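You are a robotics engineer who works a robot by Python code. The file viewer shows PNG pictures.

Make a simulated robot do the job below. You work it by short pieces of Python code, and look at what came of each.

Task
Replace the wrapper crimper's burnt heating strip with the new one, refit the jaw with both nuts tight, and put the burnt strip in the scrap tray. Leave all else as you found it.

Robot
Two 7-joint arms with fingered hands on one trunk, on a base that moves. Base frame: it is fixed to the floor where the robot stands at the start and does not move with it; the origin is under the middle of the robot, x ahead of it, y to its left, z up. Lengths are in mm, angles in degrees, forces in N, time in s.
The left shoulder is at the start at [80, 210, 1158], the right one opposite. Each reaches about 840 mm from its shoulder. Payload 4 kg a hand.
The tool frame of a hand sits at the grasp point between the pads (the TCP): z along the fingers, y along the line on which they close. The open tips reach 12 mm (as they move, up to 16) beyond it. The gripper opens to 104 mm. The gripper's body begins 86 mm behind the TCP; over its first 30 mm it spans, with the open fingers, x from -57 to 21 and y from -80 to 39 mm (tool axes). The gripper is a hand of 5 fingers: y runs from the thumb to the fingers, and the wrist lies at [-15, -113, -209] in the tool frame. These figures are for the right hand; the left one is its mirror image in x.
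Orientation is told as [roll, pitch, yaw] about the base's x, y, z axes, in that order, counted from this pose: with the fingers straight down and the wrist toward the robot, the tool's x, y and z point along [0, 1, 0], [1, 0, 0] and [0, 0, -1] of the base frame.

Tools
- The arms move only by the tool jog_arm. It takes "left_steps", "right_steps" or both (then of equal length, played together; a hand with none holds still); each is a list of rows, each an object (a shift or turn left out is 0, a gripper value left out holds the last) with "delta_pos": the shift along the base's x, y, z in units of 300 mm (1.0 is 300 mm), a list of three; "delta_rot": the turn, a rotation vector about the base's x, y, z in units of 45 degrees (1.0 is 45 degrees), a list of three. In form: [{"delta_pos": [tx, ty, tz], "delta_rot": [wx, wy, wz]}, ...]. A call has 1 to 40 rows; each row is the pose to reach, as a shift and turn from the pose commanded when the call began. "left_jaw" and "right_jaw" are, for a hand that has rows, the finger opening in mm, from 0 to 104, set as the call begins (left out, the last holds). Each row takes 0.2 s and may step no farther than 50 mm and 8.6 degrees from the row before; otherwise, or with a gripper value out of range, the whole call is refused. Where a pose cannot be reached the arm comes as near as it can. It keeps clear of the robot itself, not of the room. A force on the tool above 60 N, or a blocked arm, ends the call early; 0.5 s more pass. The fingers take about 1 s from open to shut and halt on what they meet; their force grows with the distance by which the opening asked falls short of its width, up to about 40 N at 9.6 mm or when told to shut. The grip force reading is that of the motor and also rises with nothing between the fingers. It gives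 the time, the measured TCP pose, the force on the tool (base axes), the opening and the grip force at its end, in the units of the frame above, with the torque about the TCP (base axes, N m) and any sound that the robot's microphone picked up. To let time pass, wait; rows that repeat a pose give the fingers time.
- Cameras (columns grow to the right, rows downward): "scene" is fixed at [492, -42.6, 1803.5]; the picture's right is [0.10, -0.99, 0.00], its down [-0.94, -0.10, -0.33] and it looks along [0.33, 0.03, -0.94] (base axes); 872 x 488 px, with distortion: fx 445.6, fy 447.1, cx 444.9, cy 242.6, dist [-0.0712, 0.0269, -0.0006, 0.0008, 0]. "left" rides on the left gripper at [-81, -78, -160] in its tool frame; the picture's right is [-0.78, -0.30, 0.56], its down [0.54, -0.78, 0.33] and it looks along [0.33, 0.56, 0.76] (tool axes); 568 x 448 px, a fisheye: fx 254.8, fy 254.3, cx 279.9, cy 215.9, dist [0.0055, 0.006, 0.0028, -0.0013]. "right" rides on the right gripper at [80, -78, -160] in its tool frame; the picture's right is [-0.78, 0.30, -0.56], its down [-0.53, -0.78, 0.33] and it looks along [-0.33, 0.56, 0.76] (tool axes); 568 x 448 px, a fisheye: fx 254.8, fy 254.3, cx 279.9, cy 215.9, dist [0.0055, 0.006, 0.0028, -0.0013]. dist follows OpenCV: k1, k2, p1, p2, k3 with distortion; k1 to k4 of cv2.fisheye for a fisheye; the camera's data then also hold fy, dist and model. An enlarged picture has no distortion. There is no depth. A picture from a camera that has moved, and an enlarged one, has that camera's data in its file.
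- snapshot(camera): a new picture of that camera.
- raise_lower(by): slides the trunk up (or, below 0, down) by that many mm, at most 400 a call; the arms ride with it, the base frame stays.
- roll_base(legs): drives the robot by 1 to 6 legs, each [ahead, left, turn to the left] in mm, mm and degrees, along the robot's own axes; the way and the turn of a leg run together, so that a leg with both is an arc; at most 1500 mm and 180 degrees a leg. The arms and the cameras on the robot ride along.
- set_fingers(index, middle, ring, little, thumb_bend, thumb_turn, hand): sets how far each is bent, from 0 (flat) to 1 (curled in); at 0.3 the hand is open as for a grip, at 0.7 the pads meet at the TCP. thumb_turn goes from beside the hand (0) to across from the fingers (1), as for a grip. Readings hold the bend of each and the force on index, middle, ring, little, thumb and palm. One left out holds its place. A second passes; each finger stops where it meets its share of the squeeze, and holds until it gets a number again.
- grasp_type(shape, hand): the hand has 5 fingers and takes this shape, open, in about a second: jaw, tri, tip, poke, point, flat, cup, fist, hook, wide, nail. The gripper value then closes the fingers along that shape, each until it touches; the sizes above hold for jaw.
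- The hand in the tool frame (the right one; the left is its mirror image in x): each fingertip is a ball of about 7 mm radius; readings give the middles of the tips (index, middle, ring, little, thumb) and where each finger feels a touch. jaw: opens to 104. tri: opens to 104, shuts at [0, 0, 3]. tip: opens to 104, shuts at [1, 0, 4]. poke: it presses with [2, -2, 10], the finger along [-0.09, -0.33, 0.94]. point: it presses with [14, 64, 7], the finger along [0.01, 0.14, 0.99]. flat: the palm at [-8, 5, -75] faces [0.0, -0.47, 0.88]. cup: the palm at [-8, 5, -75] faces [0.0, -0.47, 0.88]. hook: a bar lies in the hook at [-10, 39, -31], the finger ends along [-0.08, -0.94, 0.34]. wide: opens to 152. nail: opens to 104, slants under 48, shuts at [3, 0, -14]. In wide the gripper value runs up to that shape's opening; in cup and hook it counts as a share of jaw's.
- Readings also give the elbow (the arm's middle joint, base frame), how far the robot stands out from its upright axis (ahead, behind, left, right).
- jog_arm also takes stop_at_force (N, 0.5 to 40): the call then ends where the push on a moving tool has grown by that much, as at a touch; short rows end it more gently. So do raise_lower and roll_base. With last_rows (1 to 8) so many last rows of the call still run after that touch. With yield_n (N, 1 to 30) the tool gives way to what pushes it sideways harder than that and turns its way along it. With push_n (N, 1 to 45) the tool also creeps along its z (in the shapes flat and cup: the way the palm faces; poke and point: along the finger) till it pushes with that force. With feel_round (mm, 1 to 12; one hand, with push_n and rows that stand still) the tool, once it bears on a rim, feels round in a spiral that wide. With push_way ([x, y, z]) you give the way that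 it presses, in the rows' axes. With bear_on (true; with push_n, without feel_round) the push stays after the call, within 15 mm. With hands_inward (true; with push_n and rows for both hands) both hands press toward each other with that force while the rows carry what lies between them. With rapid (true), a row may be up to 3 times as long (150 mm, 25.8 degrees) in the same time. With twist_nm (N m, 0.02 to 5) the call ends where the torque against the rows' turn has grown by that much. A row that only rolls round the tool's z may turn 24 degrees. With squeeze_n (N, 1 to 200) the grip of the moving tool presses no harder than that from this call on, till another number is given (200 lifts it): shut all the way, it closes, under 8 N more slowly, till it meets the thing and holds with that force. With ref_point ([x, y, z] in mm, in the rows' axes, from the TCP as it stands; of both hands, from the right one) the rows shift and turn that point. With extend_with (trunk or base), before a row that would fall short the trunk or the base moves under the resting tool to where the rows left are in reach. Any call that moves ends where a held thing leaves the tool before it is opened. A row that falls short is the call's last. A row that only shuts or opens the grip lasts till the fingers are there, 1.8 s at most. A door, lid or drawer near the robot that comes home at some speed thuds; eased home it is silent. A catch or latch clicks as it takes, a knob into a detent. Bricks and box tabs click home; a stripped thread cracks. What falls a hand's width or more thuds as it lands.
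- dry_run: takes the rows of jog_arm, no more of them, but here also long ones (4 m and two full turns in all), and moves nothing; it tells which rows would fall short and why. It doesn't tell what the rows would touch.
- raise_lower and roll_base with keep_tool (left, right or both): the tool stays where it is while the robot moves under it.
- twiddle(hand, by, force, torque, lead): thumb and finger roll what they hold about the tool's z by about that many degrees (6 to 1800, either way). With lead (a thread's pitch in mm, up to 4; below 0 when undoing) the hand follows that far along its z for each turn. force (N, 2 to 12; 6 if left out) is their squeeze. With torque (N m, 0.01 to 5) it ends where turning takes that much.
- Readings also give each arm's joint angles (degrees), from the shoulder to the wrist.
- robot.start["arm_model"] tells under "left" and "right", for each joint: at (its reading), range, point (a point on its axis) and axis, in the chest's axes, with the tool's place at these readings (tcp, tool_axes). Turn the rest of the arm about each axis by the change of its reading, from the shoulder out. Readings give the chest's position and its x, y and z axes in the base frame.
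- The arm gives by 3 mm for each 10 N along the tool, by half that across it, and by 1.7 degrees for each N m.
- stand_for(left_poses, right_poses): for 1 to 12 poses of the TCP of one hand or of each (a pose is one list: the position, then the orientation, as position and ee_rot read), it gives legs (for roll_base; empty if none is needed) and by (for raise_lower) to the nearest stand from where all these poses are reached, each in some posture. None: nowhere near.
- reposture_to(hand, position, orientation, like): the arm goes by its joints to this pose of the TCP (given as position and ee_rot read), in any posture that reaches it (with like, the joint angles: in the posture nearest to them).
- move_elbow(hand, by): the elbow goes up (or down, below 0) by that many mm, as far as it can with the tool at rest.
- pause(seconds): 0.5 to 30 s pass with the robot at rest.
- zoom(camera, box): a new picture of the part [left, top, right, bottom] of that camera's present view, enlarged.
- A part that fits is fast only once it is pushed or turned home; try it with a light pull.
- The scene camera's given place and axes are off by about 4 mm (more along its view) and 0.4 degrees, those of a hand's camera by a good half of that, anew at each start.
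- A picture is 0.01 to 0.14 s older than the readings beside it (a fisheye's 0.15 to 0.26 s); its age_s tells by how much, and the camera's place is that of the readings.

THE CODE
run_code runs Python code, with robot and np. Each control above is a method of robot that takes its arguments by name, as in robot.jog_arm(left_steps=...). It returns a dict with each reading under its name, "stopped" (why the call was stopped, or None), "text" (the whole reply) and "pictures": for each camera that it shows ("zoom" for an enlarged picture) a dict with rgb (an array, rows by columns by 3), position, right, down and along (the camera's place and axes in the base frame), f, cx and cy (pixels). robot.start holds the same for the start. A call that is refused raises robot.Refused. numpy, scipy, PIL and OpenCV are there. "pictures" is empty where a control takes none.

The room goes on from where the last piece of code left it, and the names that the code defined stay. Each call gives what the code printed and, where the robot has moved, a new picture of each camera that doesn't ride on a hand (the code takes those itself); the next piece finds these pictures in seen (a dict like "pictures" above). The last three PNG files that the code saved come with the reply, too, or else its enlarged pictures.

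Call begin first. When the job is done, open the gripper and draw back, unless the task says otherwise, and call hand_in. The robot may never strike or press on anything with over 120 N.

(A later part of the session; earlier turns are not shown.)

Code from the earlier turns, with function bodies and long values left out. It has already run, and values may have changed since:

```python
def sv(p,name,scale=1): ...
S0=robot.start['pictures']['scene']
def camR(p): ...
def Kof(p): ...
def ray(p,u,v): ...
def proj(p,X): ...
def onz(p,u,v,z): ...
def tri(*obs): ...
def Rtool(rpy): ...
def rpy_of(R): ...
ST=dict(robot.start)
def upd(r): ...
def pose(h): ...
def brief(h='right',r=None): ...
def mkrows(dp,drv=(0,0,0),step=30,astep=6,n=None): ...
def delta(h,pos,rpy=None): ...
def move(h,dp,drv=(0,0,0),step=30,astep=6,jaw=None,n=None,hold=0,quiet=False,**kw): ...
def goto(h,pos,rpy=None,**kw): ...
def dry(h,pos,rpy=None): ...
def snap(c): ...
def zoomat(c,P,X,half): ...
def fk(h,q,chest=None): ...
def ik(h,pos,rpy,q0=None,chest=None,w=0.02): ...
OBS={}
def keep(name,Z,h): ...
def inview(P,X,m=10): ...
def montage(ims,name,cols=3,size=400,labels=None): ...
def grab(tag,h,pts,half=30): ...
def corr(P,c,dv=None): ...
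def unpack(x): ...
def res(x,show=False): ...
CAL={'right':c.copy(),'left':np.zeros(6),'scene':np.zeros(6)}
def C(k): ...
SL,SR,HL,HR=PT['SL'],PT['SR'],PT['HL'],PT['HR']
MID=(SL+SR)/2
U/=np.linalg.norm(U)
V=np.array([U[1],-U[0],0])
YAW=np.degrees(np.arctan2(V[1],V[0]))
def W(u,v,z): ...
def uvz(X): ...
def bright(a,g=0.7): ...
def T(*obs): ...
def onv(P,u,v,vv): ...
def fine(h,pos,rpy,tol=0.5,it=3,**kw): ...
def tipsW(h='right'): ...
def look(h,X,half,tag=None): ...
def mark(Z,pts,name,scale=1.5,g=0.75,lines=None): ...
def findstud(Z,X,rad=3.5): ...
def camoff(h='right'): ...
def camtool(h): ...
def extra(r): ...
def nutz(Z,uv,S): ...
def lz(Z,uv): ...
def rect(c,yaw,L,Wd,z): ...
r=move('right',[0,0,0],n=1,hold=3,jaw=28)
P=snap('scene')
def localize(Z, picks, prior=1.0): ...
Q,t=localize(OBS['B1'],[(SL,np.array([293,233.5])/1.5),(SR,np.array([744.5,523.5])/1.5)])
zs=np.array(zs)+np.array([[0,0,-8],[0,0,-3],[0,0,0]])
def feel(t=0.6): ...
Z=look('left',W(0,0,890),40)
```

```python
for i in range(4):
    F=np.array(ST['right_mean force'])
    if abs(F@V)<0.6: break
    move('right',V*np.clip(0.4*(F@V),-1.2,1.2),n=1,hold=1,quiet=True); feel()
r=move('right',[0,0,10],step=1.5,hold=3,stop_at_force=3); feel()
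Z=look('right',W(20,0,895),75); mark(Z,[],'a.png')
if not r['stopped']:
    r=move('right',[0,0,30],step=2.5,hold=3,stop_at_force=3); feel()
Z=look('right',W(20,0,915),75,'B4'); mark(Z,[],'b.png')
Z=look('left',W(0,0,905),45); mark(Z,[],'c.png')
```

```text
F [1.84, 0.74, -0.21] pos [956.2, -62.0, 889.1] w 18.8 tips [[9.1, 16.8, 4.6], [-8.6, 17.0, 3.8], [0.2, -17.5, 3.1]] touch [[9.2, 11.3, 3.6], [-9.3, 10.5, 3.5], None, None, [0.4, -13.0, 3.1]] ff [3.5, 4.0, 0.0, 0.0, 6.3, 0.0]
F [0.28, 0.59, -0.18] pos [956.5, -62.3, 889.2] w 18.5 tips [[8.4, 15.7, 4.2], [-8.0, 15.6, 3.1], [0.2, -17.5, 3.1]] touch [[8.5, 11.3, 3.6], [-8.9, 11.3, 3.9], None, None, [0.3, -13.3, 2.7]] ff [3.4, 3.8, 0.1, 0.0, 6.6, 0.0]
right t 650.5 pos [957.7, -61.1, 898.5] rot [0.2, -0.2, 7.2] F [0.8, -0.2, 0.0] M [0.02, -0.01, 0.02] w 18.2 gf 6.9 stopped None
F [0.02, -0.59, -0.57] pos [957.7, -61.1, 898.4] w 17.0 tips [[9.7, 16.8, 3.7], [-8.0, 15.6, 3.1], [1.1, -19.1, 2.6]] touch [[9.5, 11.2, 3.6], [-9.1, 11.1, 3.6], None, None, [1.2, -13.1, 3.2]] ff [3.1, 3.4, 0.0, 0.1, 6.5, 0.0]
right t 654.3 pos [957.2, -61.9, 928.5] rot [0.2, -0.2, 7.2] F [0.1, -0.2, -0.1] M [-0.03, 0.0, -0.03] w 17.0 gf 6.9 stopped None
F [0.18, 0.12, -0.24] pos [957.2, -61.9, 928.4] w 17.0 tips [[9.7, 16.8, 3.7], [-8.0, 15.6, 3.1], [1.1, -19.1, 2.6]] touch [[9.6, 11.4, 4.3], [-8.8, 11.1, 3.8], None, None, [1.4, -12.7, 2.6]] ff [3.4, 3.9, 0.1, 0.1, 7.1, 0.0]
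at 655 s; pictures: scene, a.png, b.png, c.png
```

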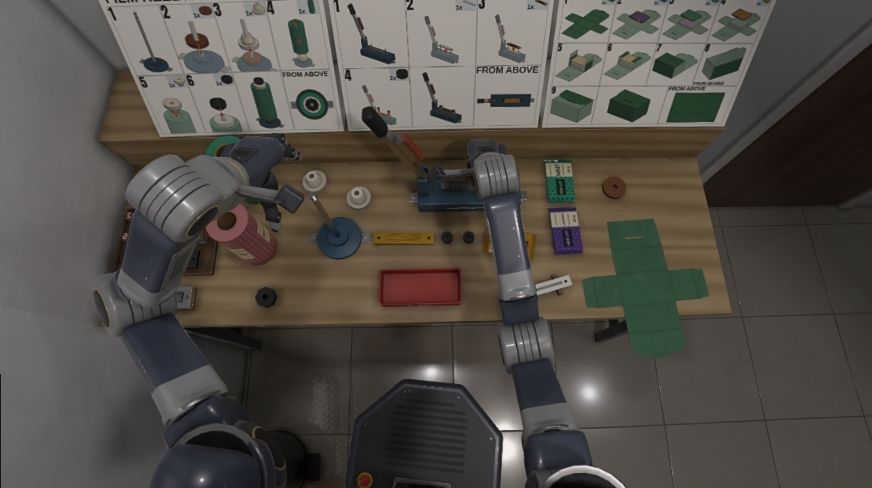

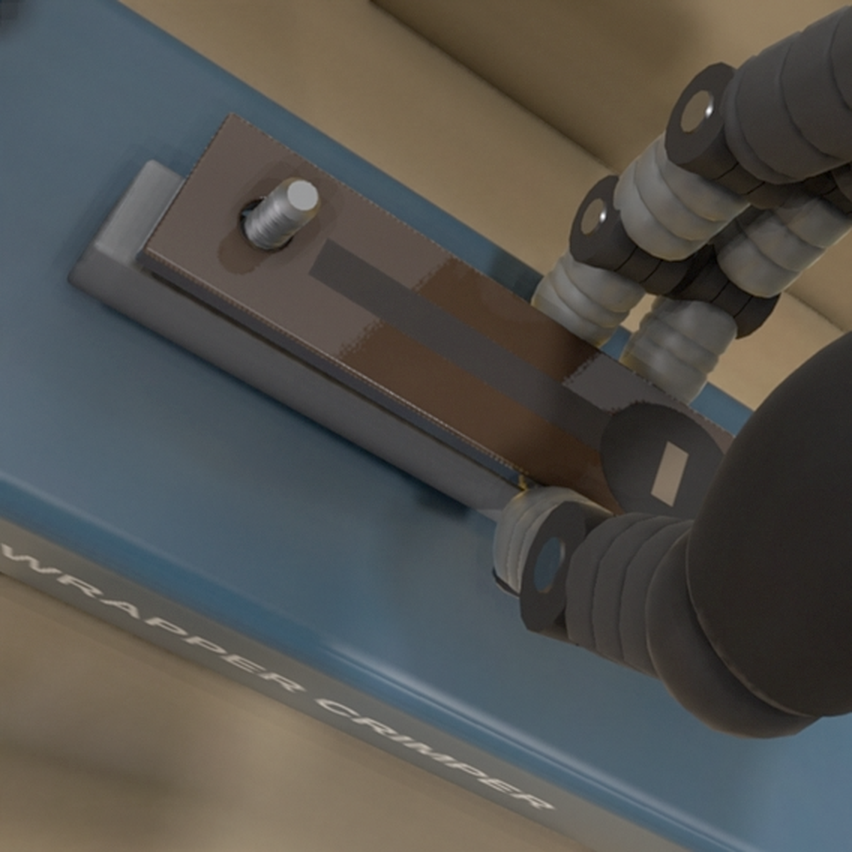

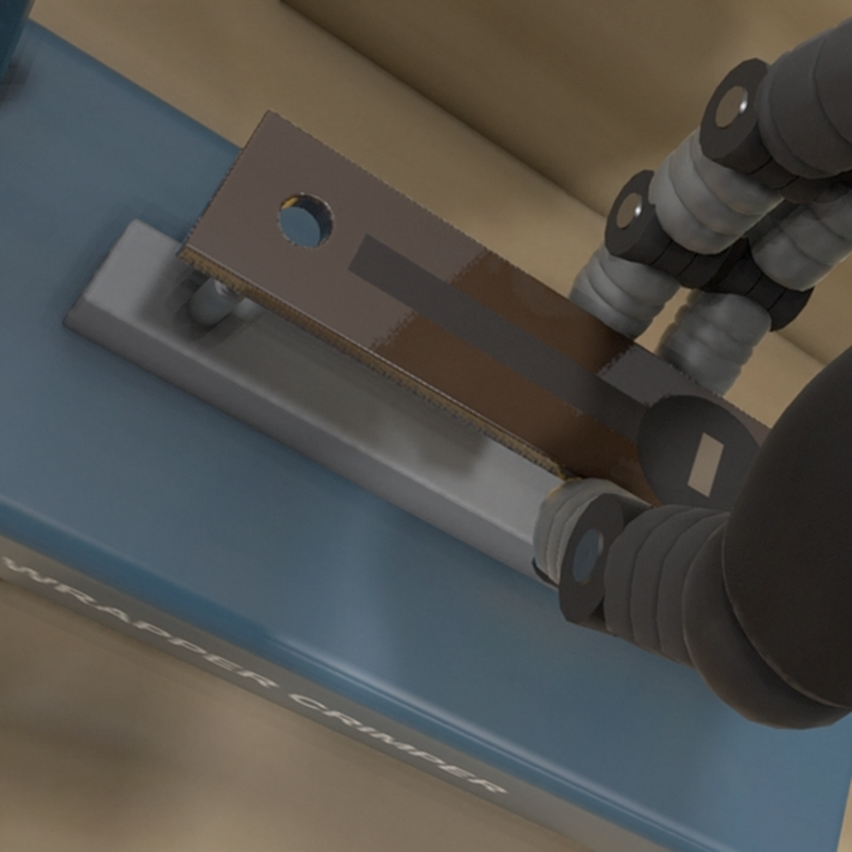

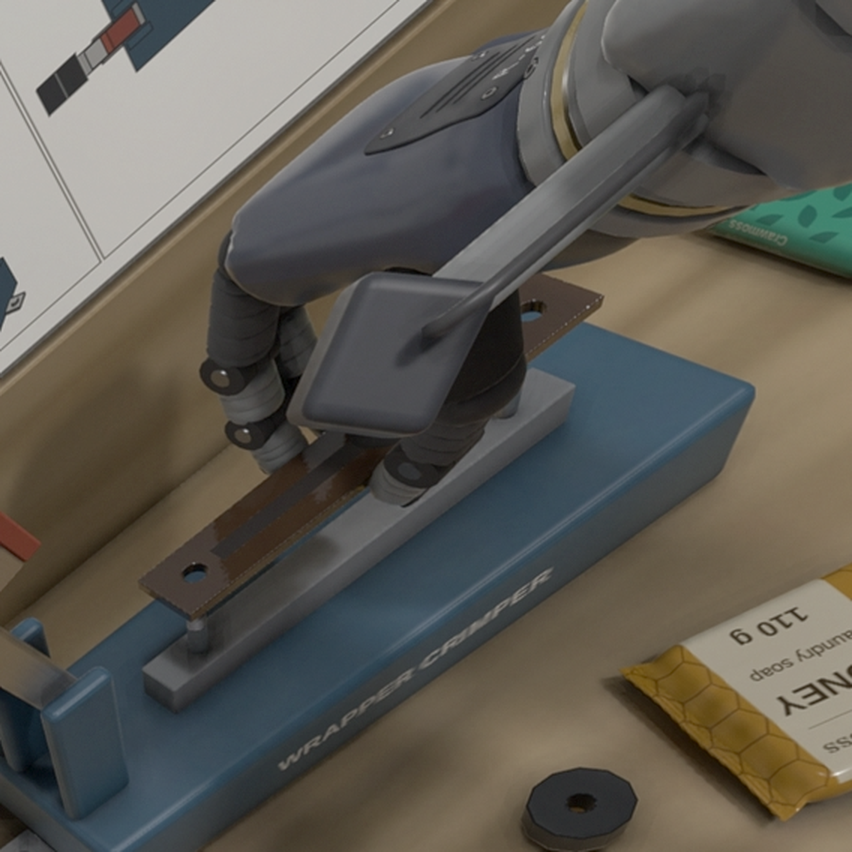

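```python
P=snap('scene'); P['hand']='scene'; Z=keep('S4',zoomat('scene',P,[722,35,835],73),'scene'); mark(Z,[],'a.png',scale=1)
cs=[onz(S0,*p,843) for p in [(381,270.5),(460.5,269),(461,303.5),(380,305)]]; print(np.array(cs)); TC=np.mean(cs,0); print(TC,np.linalg.norm(cs[0]-cs[1]),np.linalg.norm(cs[1]-cs[2]))
goto('right',[850,-50,932],[0,0,YAW],step=14,quiet=True)
dry('right',[TC[0],TC[1],835],[0,0,YAW])
goto('right',[TC[0]-2,TC[1]-1,880],[0,0,YAW],step=14,hold=2)
print(ST['right_joint angles'],ST['right_elbow'])
Z=look('right',pose('right')[0]+20*U-[0,0,30],110,'T1'); mark(Z,[],'b.png')
Z=look('left',pose('right')[0]-[0,0,30],75); mark(Z,[],'c.png')
```

```text
[[748.51 128.3  843.  ]
 [770.68 -48.51 843.  ]
 [693.03 -56.87 843.  ]
 [671.03 118.8  843.  ]]
[720.81  35.43 843.  ] 178.19895459253468 78.09408093666295
every row is in reach
right fingertips at the last pose, as now bent (base frame): [[736.0, 47.0, 833.0], [738.0, 28.0, 833.0], [719.0, 9.0, 902.0], [721.0, -3.0, 907.0], [702.0, 33.0, 833.0]]
right t 660.1 pos [718.0, 34.2, 881.2] rot [0.1, 0.3, 7.1] F [0.1, 0.7, 0.1] M [0.0, 0.03, 0.01] w 17.7 gf 7.4 stopped None
[-24.8, 21.1, -20.5, 104.3, -14.9, -94.2, 33.9] [451.1, -176.6, 905.9]
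at 660 s; pictures: scene, a.png, b.png, c.png
```

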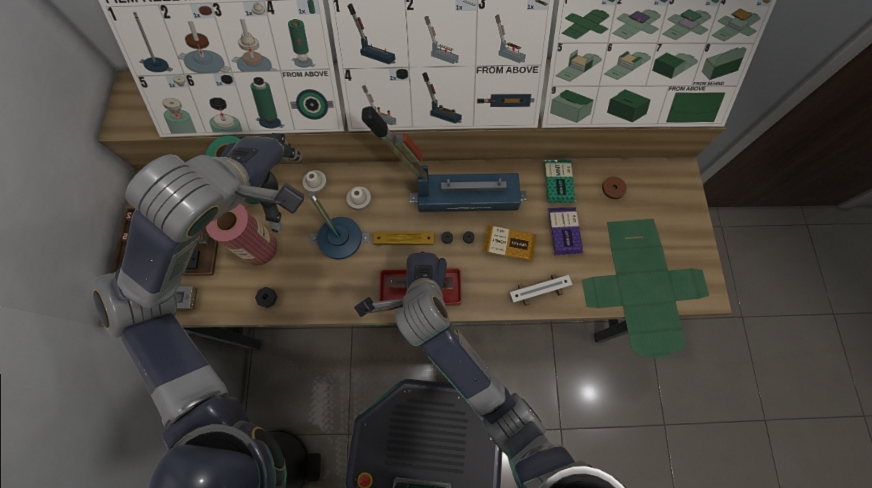

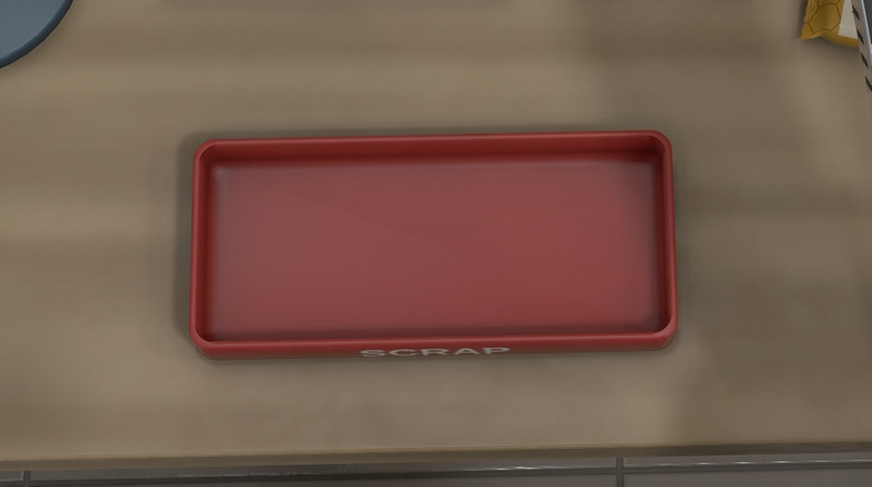

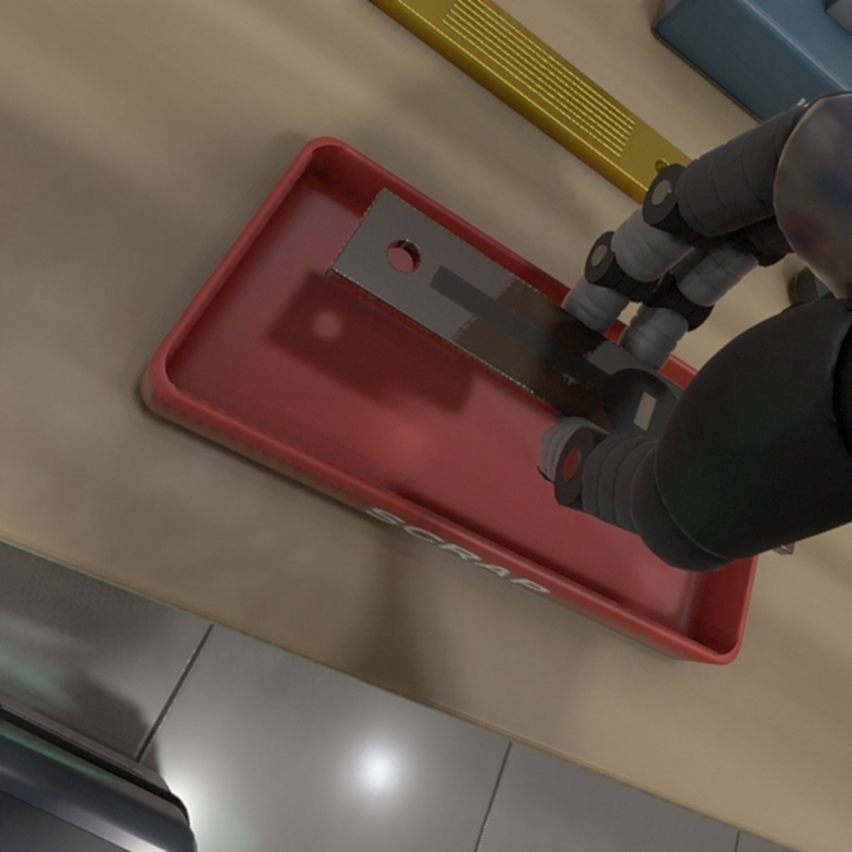

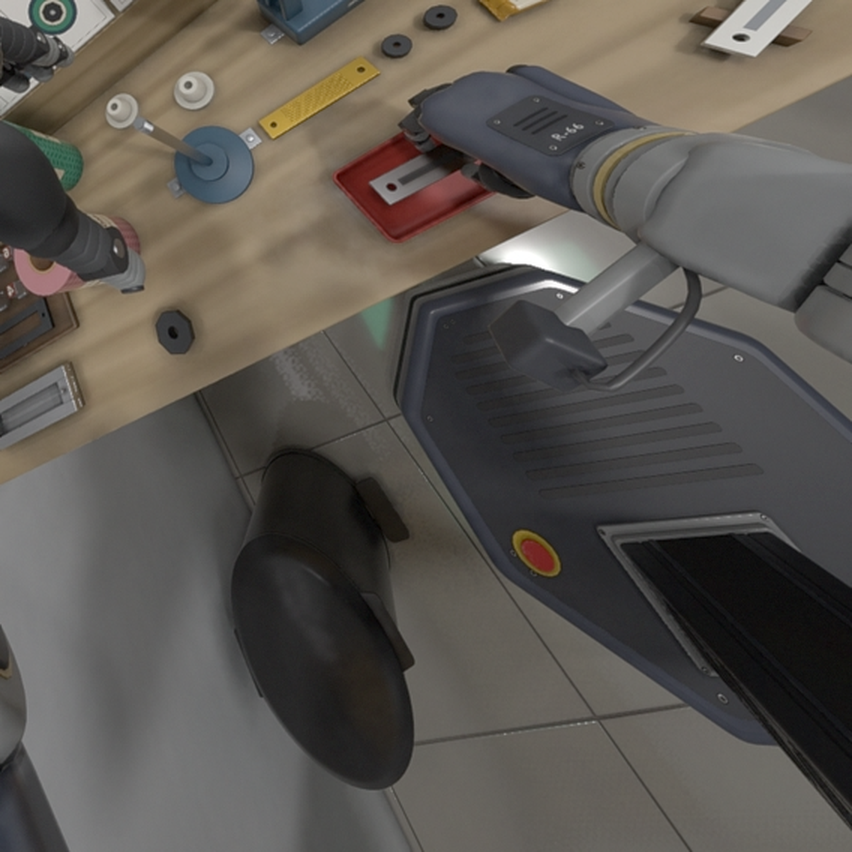

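```python
Q=corr(OBS['T1'],CAL['right'])
a,b,c_=[onz(Q,*(np.array(p)/1.5),842) for p in [(320,133),(143,376),(735,668)]]
print(a,b,c_,(a+c_)/2,np.linalg.norm(a-b),np.linalg.norm(b-c_))
TC2=(a+c_)/2
goto('right',[TC2[0]+2,TC2[1],858],[0,0,YAW],step=8,hold=1)
r=move('right',[0,0,-26],step=1.5,stop_at_force=1.8); feel()
Z=look('right',pose('right')[0]+15*U,90,'T2'); mark(Z,[],'b.png')
Z=look('left',pose('right')[0],45); mark(Z,[],'c.png')
```

```text
[742.76 127.68 842.  ] [666.14 118.02 842.  ] [688.57 -60.98 842.  ] [715.67  33.35 842.  ] 77.23162708861595 180.39663486094435
right t 661.0 pos [718.6, 33.2, 859.4] rot [0.1, -0.4, 7.6] F [-0.1, 0.6, -1.4] M [0.02, 0.02, -0.03] w 18.8 gf 7.0 stopped None
right t 665.0 pos [718.6, 32.3, 837.4] rot [0.1, -0.3, 7.6] F [-0.1, -0.7, -0.5] M [0.01, 0.0, -0.02] w 16.7 gf 7.4 stopped stopped in row 17 (right hand): the force on the tool changed by as much as was asked; the commanded pose now lies on the row's line, as far along as the tool got
F [0.1, -0.24, 0.31] pos [717.4, 32.9, 834.9] w 16.8 tips [[9.0, 16.0, 4.3], [-9.2, 16.1, 4.7], [1.1, -17.7, 2.6]] touch [[8.9, 11.0, 4.5], [-9.2, 11.3, 6.5], None, None, [1.9, -13.2, 3.6]] ff [3.6, 4.5, 0.0, 0.0, 7.6, 0.0]
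at 666 s; pictures: scene, b.png, c.png
```

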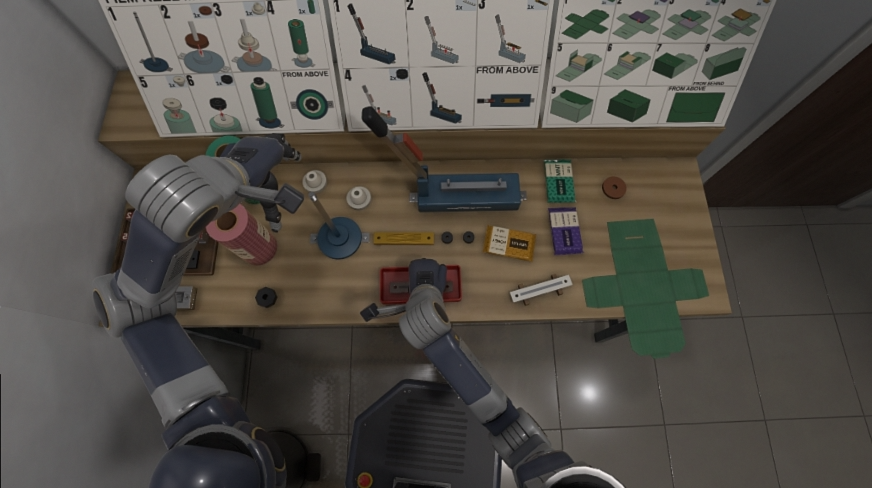

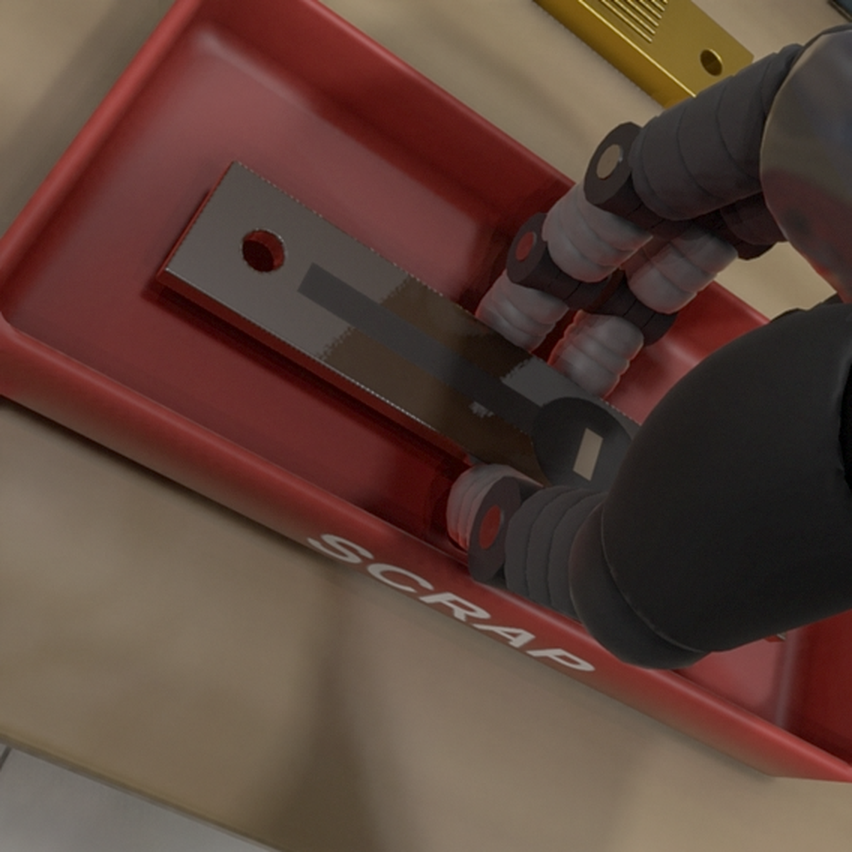

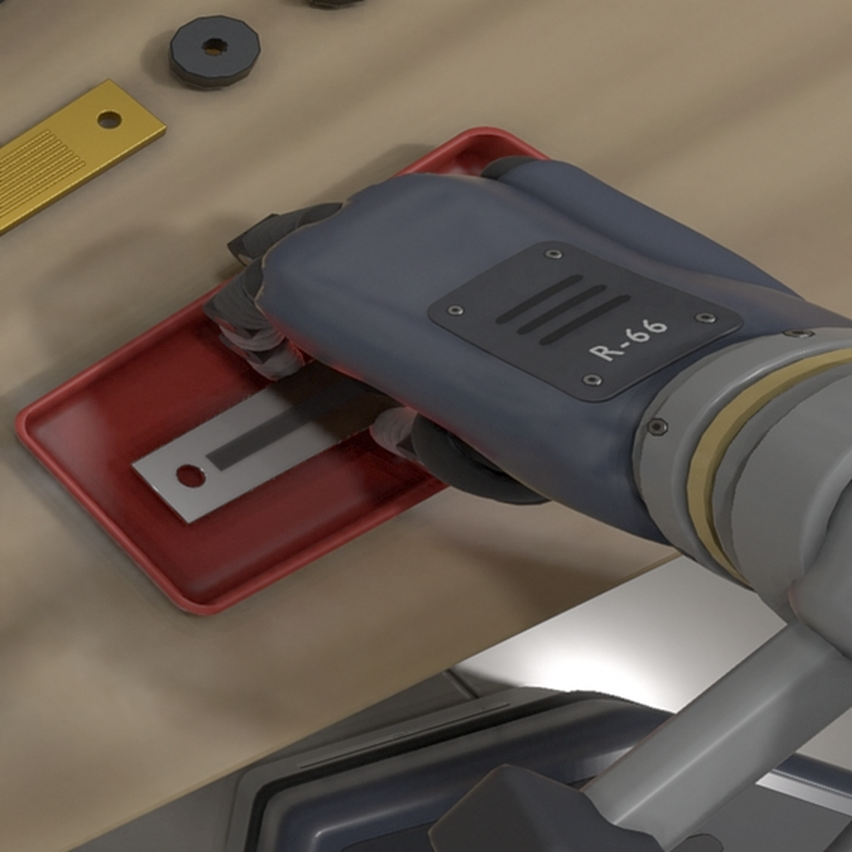

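```python
move('right',[0,0,1.5],n=1,hold=1,quiet=True)
r=move('right',[0,0,0],n=1,hold=4,jaw=27); extra(r)
move('right',[0,0,12],step=3,quiet=True)
move('right',[0,0,55],step=11,hold=1)
Z=look('right',[720,45,830],100,'T3'); mark(Z,[],'a.png')
goto('right',[760,-150,925],[0,0,15],step=20,quiet=True)
goto('right',[790,-260,925],[0,0,22],step=20,hold=2)
P=snap('scene'); P['hand']='scene'; Z=keep('S5',zoomat('scene',P,[722,35,835],73),'scene'); mark(Z,[],'b.png',scale=1)
MS=(HL+HR)/2
Z=look('right',MS,95,'NS1'); mark(Z,[HL,HR],'c.png')
```

```text
right t 668.3 pos [718.9, 34.0, 839.2] rot [0.0, -0.4, 7.5] F [-0.7, -1.1, 4.2] M [-0.02, -0.01, -0.08] w 25.0 gf 0.0 stopped None
 | stopped: None
right t 671.1 pos [717.3, 34.1, 903.3] rot [0.1, -0.3, 7.6] F [-0.3, 0.1, 0.8] M [0.01, 0.03, 0.02] w 26.9 gf 0.1 stopped None
right t 675.1 pos [788.1, -260.6, 924.0] rot [0.2, -0.5, 21.9] F [-0.4, -0.1, 0.3] M [0.01, 0.0, 0.0] w 26.9 gf 0.1 stopped None
at 675 s; pictures: scene, a.png, b.png, c.png
```

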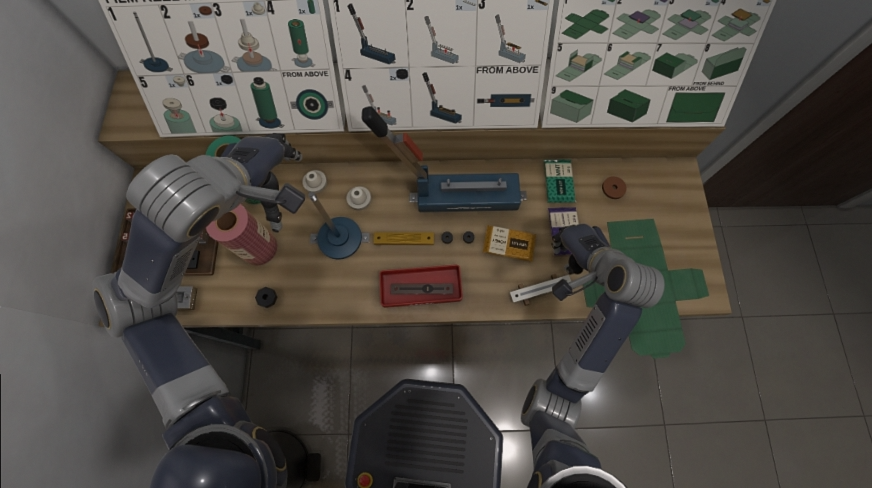

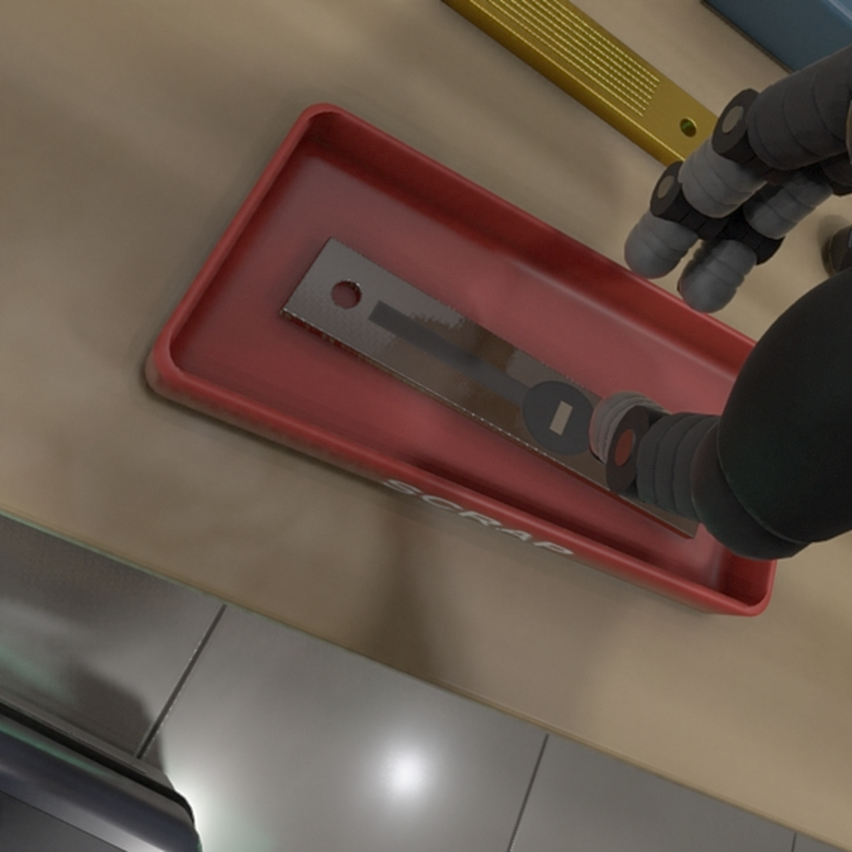

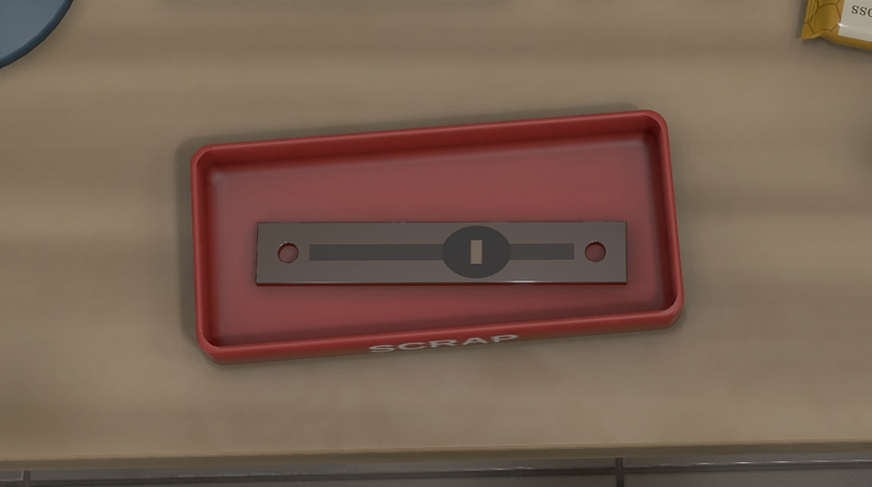

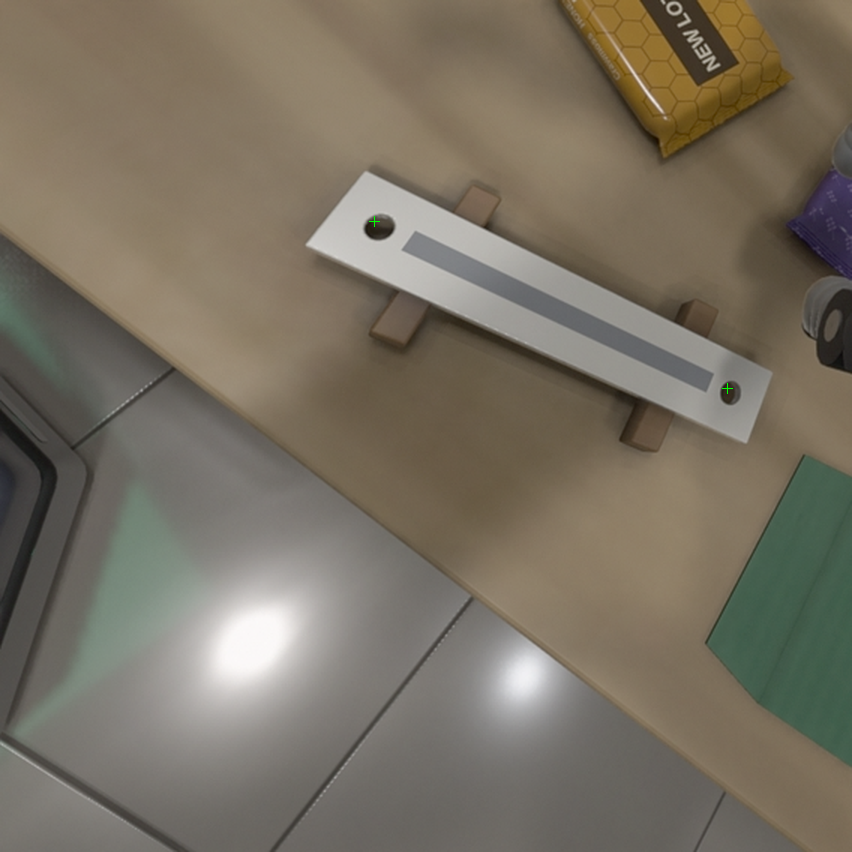

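```python
dS=HL-HR; YS=np.degrees(np.arctan2(-dS[0],dS[1])); US=dS/np.linalg.norm(dS); VS=np.array([US[1],-US[0],0]); print(YS,US,VS)
tgt=MS+2.0*VS
goto('right',[tgt[0],tgt[1],885],[0,0,YS],step=15,jaw=40,hold=1)
goto('right',[tgt[0],tgt[1],858],[0,0,YS],step=8,hold=2)
zs=[pose('right')[0]+[0,0,-14]]; es=[pose('right')[1]]
for d,rem in ((-6,-8),(-5,-3),(-3,0)):
    move('right',[0,0,d],step=3,hold=1,stop_at_force=3,quiet=True); zs.append(pose('right')[0]+[0,0,rem]); es.append(pose('right')[1])
pm=np.mean(zs,0); print(np.array(zs),pm,np.mean(es,0),(pm-MS)@US,(pm-MS)@VS,ST['right_elbow'])
Z=look('right',MS+20*US,75,'NS2'); mark(Z,[HL,HR,MS]+list(tipsW()[[0,1,4]]),'a.png')
```

```text
22.447198373705472 [-0.38  0.92 -0.  ] [0.92 0.38 0.  ]
right t 676.6 pos [740.0, -232.3, 885.9] rot [-0.4, 0.1, 22.4] F [0.9, -0.4, -1.2] M [-0.01, 0.0, -0.04] w 39.8 gf 0.0 stopped None
right t 677.8 pos [742.4, -231.8, 858.4] rot [0.2, 0.2, 22.3] F [-0.2, -0.8, -0.6] M [0.0, -0.03, 0.0] w 39.8 gf 0.1 stopped None
[[ 742.4 -231.8  844.4]
 [ 742.7 -231.6  843.6]
 [ 742.6 -230.1  845.1]
 [ 742.3 -231.6  843. ]] [ 742.5  -231.28  844.02] [ 0.25  0.15 22.3 ] 0.474262110618132 3.3379376548378286 [396.7, -215.8, 895.3]
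at 680 s; pictures: scene, a.png
```

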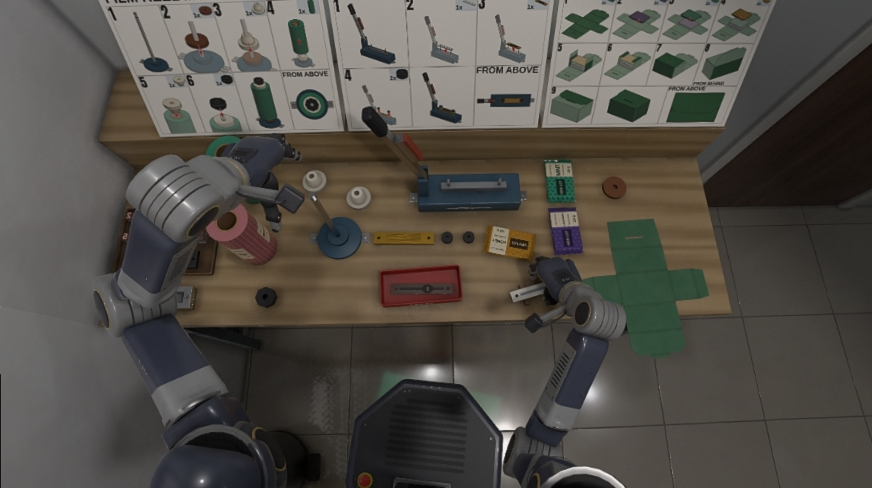

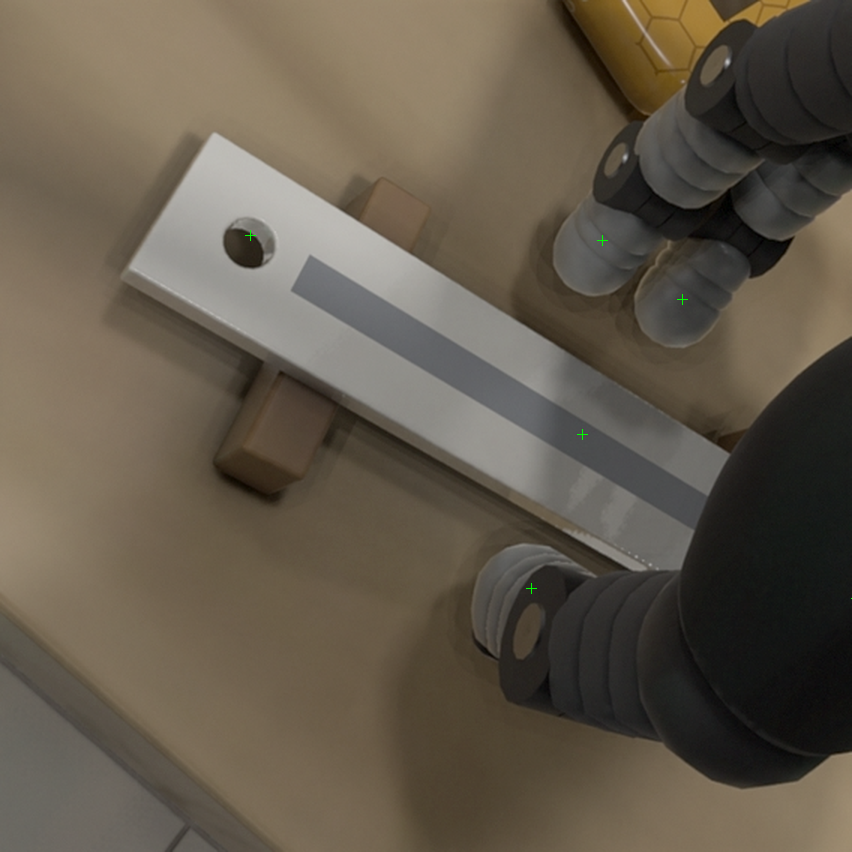

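```python
move('right',np.array([0,0,-4.2])-0.5*VS,step=2.5,hold=2,stop_at_force=3)
move('right',[0,0,0],n=1,hold=8,jaw=0,squeeze_n=7)
feel()
Z=look('right',MS+20*US,75,'NS3'); mark(Z,[HL],'a.png')
```

```text
right t 681.1 pos [741.7, -231.2, 839.7] rot [0.2, 0.2, 22.3] F [-0.5, 0.3, 0.5] M [-0.03, 0.0, -0.06] w 39.8 gf 0.0 stopped None
right t 683.9 pos [741.8, -231.3, 839.8] rot [0.2, 0.2, 22.3] F [0.0, -0.1, 1.4] M [-0.02, -0.01, 0.0] w 17.1 gf 6.9 stopped None
F [0.12, -0.38, 0.33] pos [741.7, -231.3, 839.8] w 17.1 tips [[9.4, 12.5, 3.2], [-7.2, 15.8, 3.9], [0.2, -20.9, 2.7]] touch [[8.9, 8.7, 3.8], [-8.8, 9.1, 3.7], None, None, [-0.5, -14.9, 3.1]] ff [4.8, 2.3, 0.0, 0.0, 7.1, 0.0]
at 685 s; pictures: scene, a.png
```

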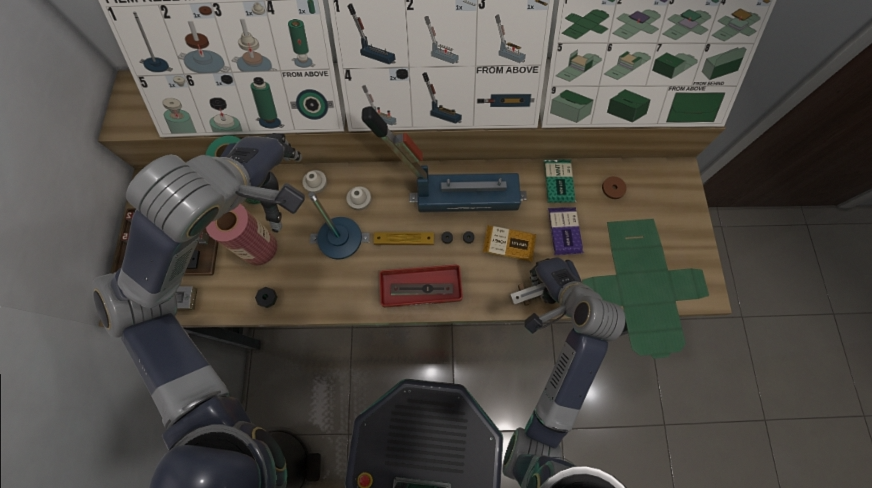

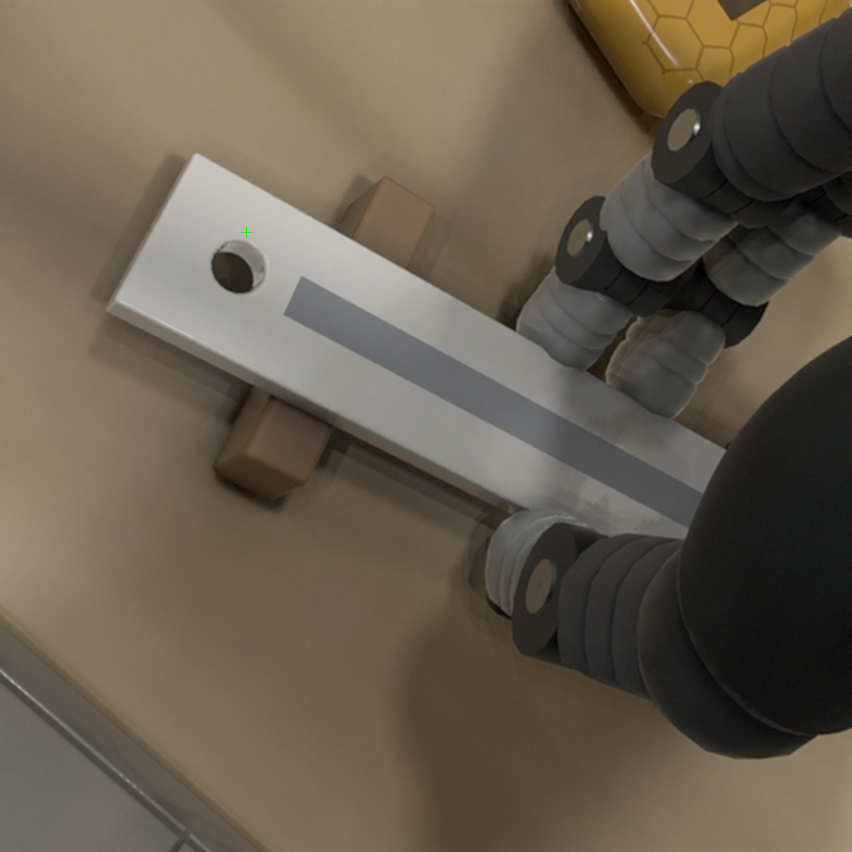

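```python
move('right',[0,0,15],step=3,hold=1); feel()
move('right',[0,0,60],step=12,quiet=True)
goto('right',[850,-140,945],[0,0,12],step=14,astep=3,quiet=True)
goto('right',[MID[0]+3,MID[1],945],[0,0,YAW-1.5],step=14,astep=3,quiet=True)
goto('right',[MID[0]+3,MID[1],930],[0,0,YAW-1.5],step=6,hold=3); feel()
Z=look('right',W(30,0,915),60,'P1r'); mark(Z,[SL],'a.png')
Z=look('left',W(0,0,910),45,'P1l'); mark(Z,[],'b.png')
```

```text
right t 685.9 pos [742.4, -231.8, 855.9] rot [0.2, 0.2, 22.3] F [-0.8, 0.0, 0.0] M [0.02, 0.0, -0.01] w 16.3 gf 7.0 stopped None
F [0.21, -0.17, -0.33] pos [742.4, -231.8, 855.9] w 16.3 tips [[8.2, 14.1, 4.1], [-7.2, 15.8, 3.9], [1.7, -20.2, 4.4]] touch [[8.8, 9.0, 4.0], [-8.4, 8.8, 3.8], None, None, [1.2, -14.8, 2.7]] ff [5.1, 2.0, 0.0, 0.1, 7.0, 0.0]
right t 694.2 pos [955.2, -61.9, 928.2] rot [0.3, 0.0, 5.9] F [0.1, 0.5, -0.3] M [0.04, 0.01, -0.03] w 16.7 gf 7.2 stopped None
F [-0.38, 0.17, -0.37] pos [955.2, -61.9, 928.3] w 17.5 tips [[9.7, 13.0, 5.8], [-8.9, 14.1, 4.0], [-0.4, -21.5, 3.7]] touch [[9.1, 7.8, 3.5], [-9.7, 9.8, 4.2], None, None, [0.8, -15.5, 2.9]] ff [5.4, 1.7, 0.0, 0.0, 7.1, 0.1]
at 695 s; pictures: scene, a.png, b.png
```

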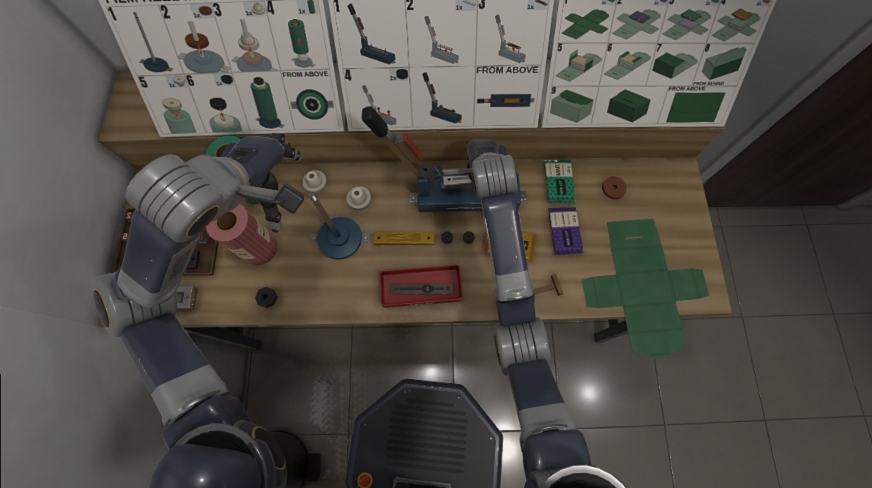

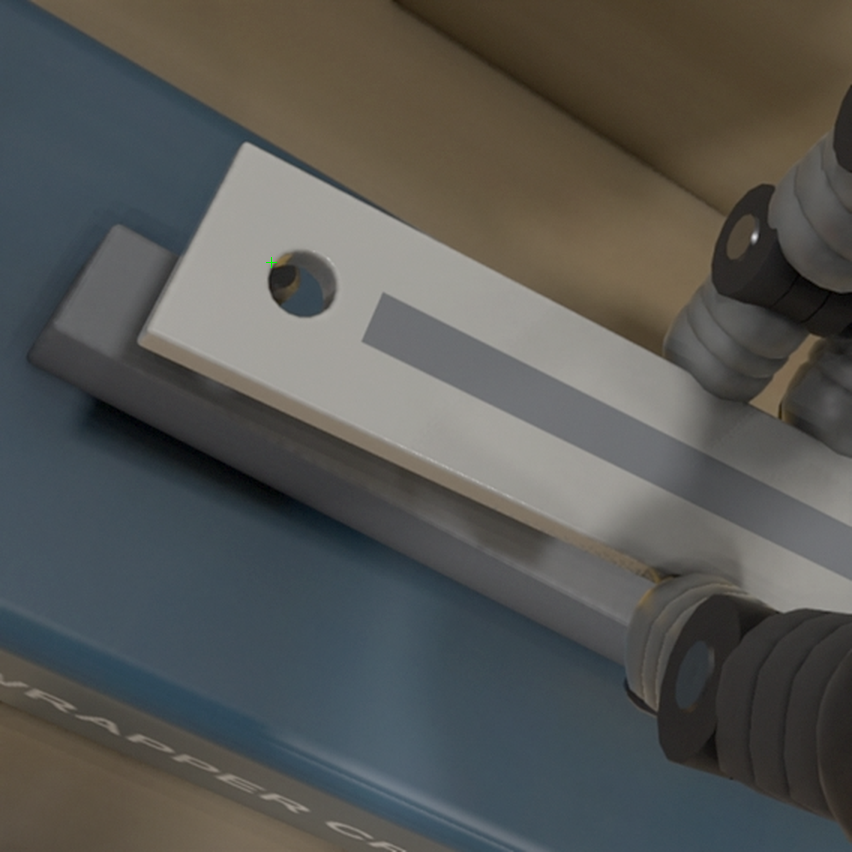

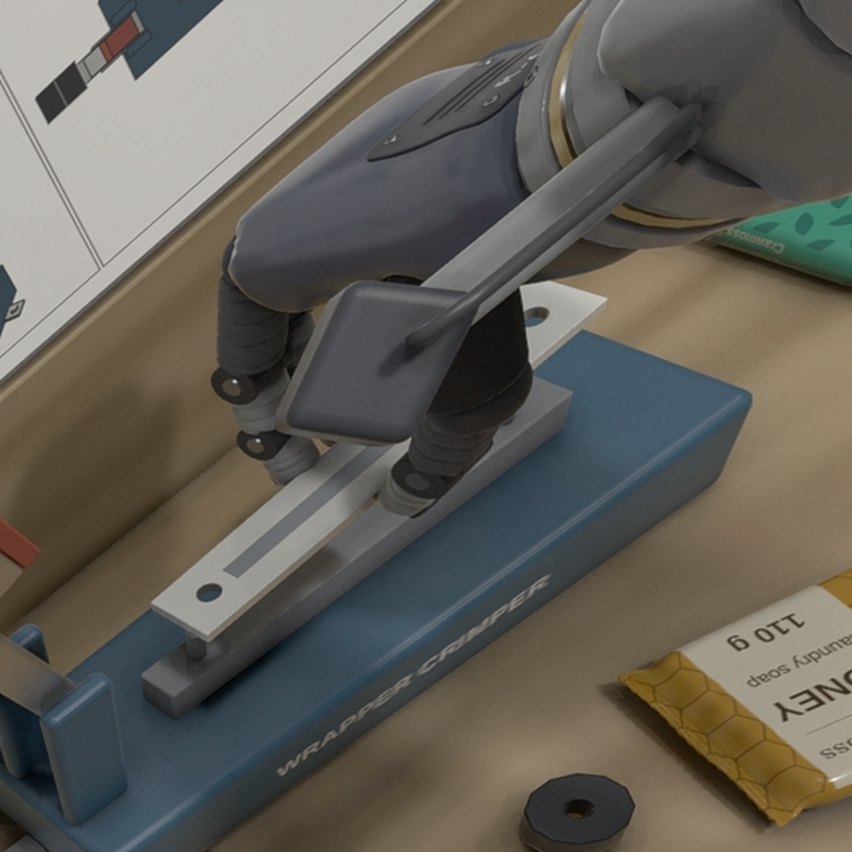

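```python
move('right',-50*V-85*U+[0,0,25],step=12,hold=3)
Z=look('right',W(0,0,895),90,'REFr'); mark(Z,[SL,SR],'a.png')
Z=look('left',W(0,0,905),45,'REFl'); mark(Z,[SL,SR],'b.png')
Q,t=localize(OBS['NS1'],[(HL,np.array([379,227])/1.5),(HR,np.array([730.5,392.5])/1.5)]); print(t)
for p in [(367,171),(306,245),(772,373),(748,441),(416,232),(402,250),(714,374),(708,391)]:
    X=onz(Q,*(np.array(p)/1.5),838.4)-MS; print(p,round(X@US,2),round(X@VS,2))
```

```text
right t 697.3 pos [916.9, -153.5, 955.4] rot [0.3, 0.0, 5.9] F [-0.2, -0.2, -0.8] M [0.03, 0.01, -0.03] w 16.7 gf 7.0 stopped None
[0.09 1.87 0.09]
(367, 171) 69.15 11.92
(306, 245) 69.41 -11.75
(772, 373) -69.6 11.38
(748, 441) -69.93 -11.09
(416, 232) 49.34 2.92
(402, 250) 49.56 -2.93
(714, 374) -50.14 3.0
(708, 391) -50.46 -2.48
at 697 s; pictures: scene, a.png, b.png
```

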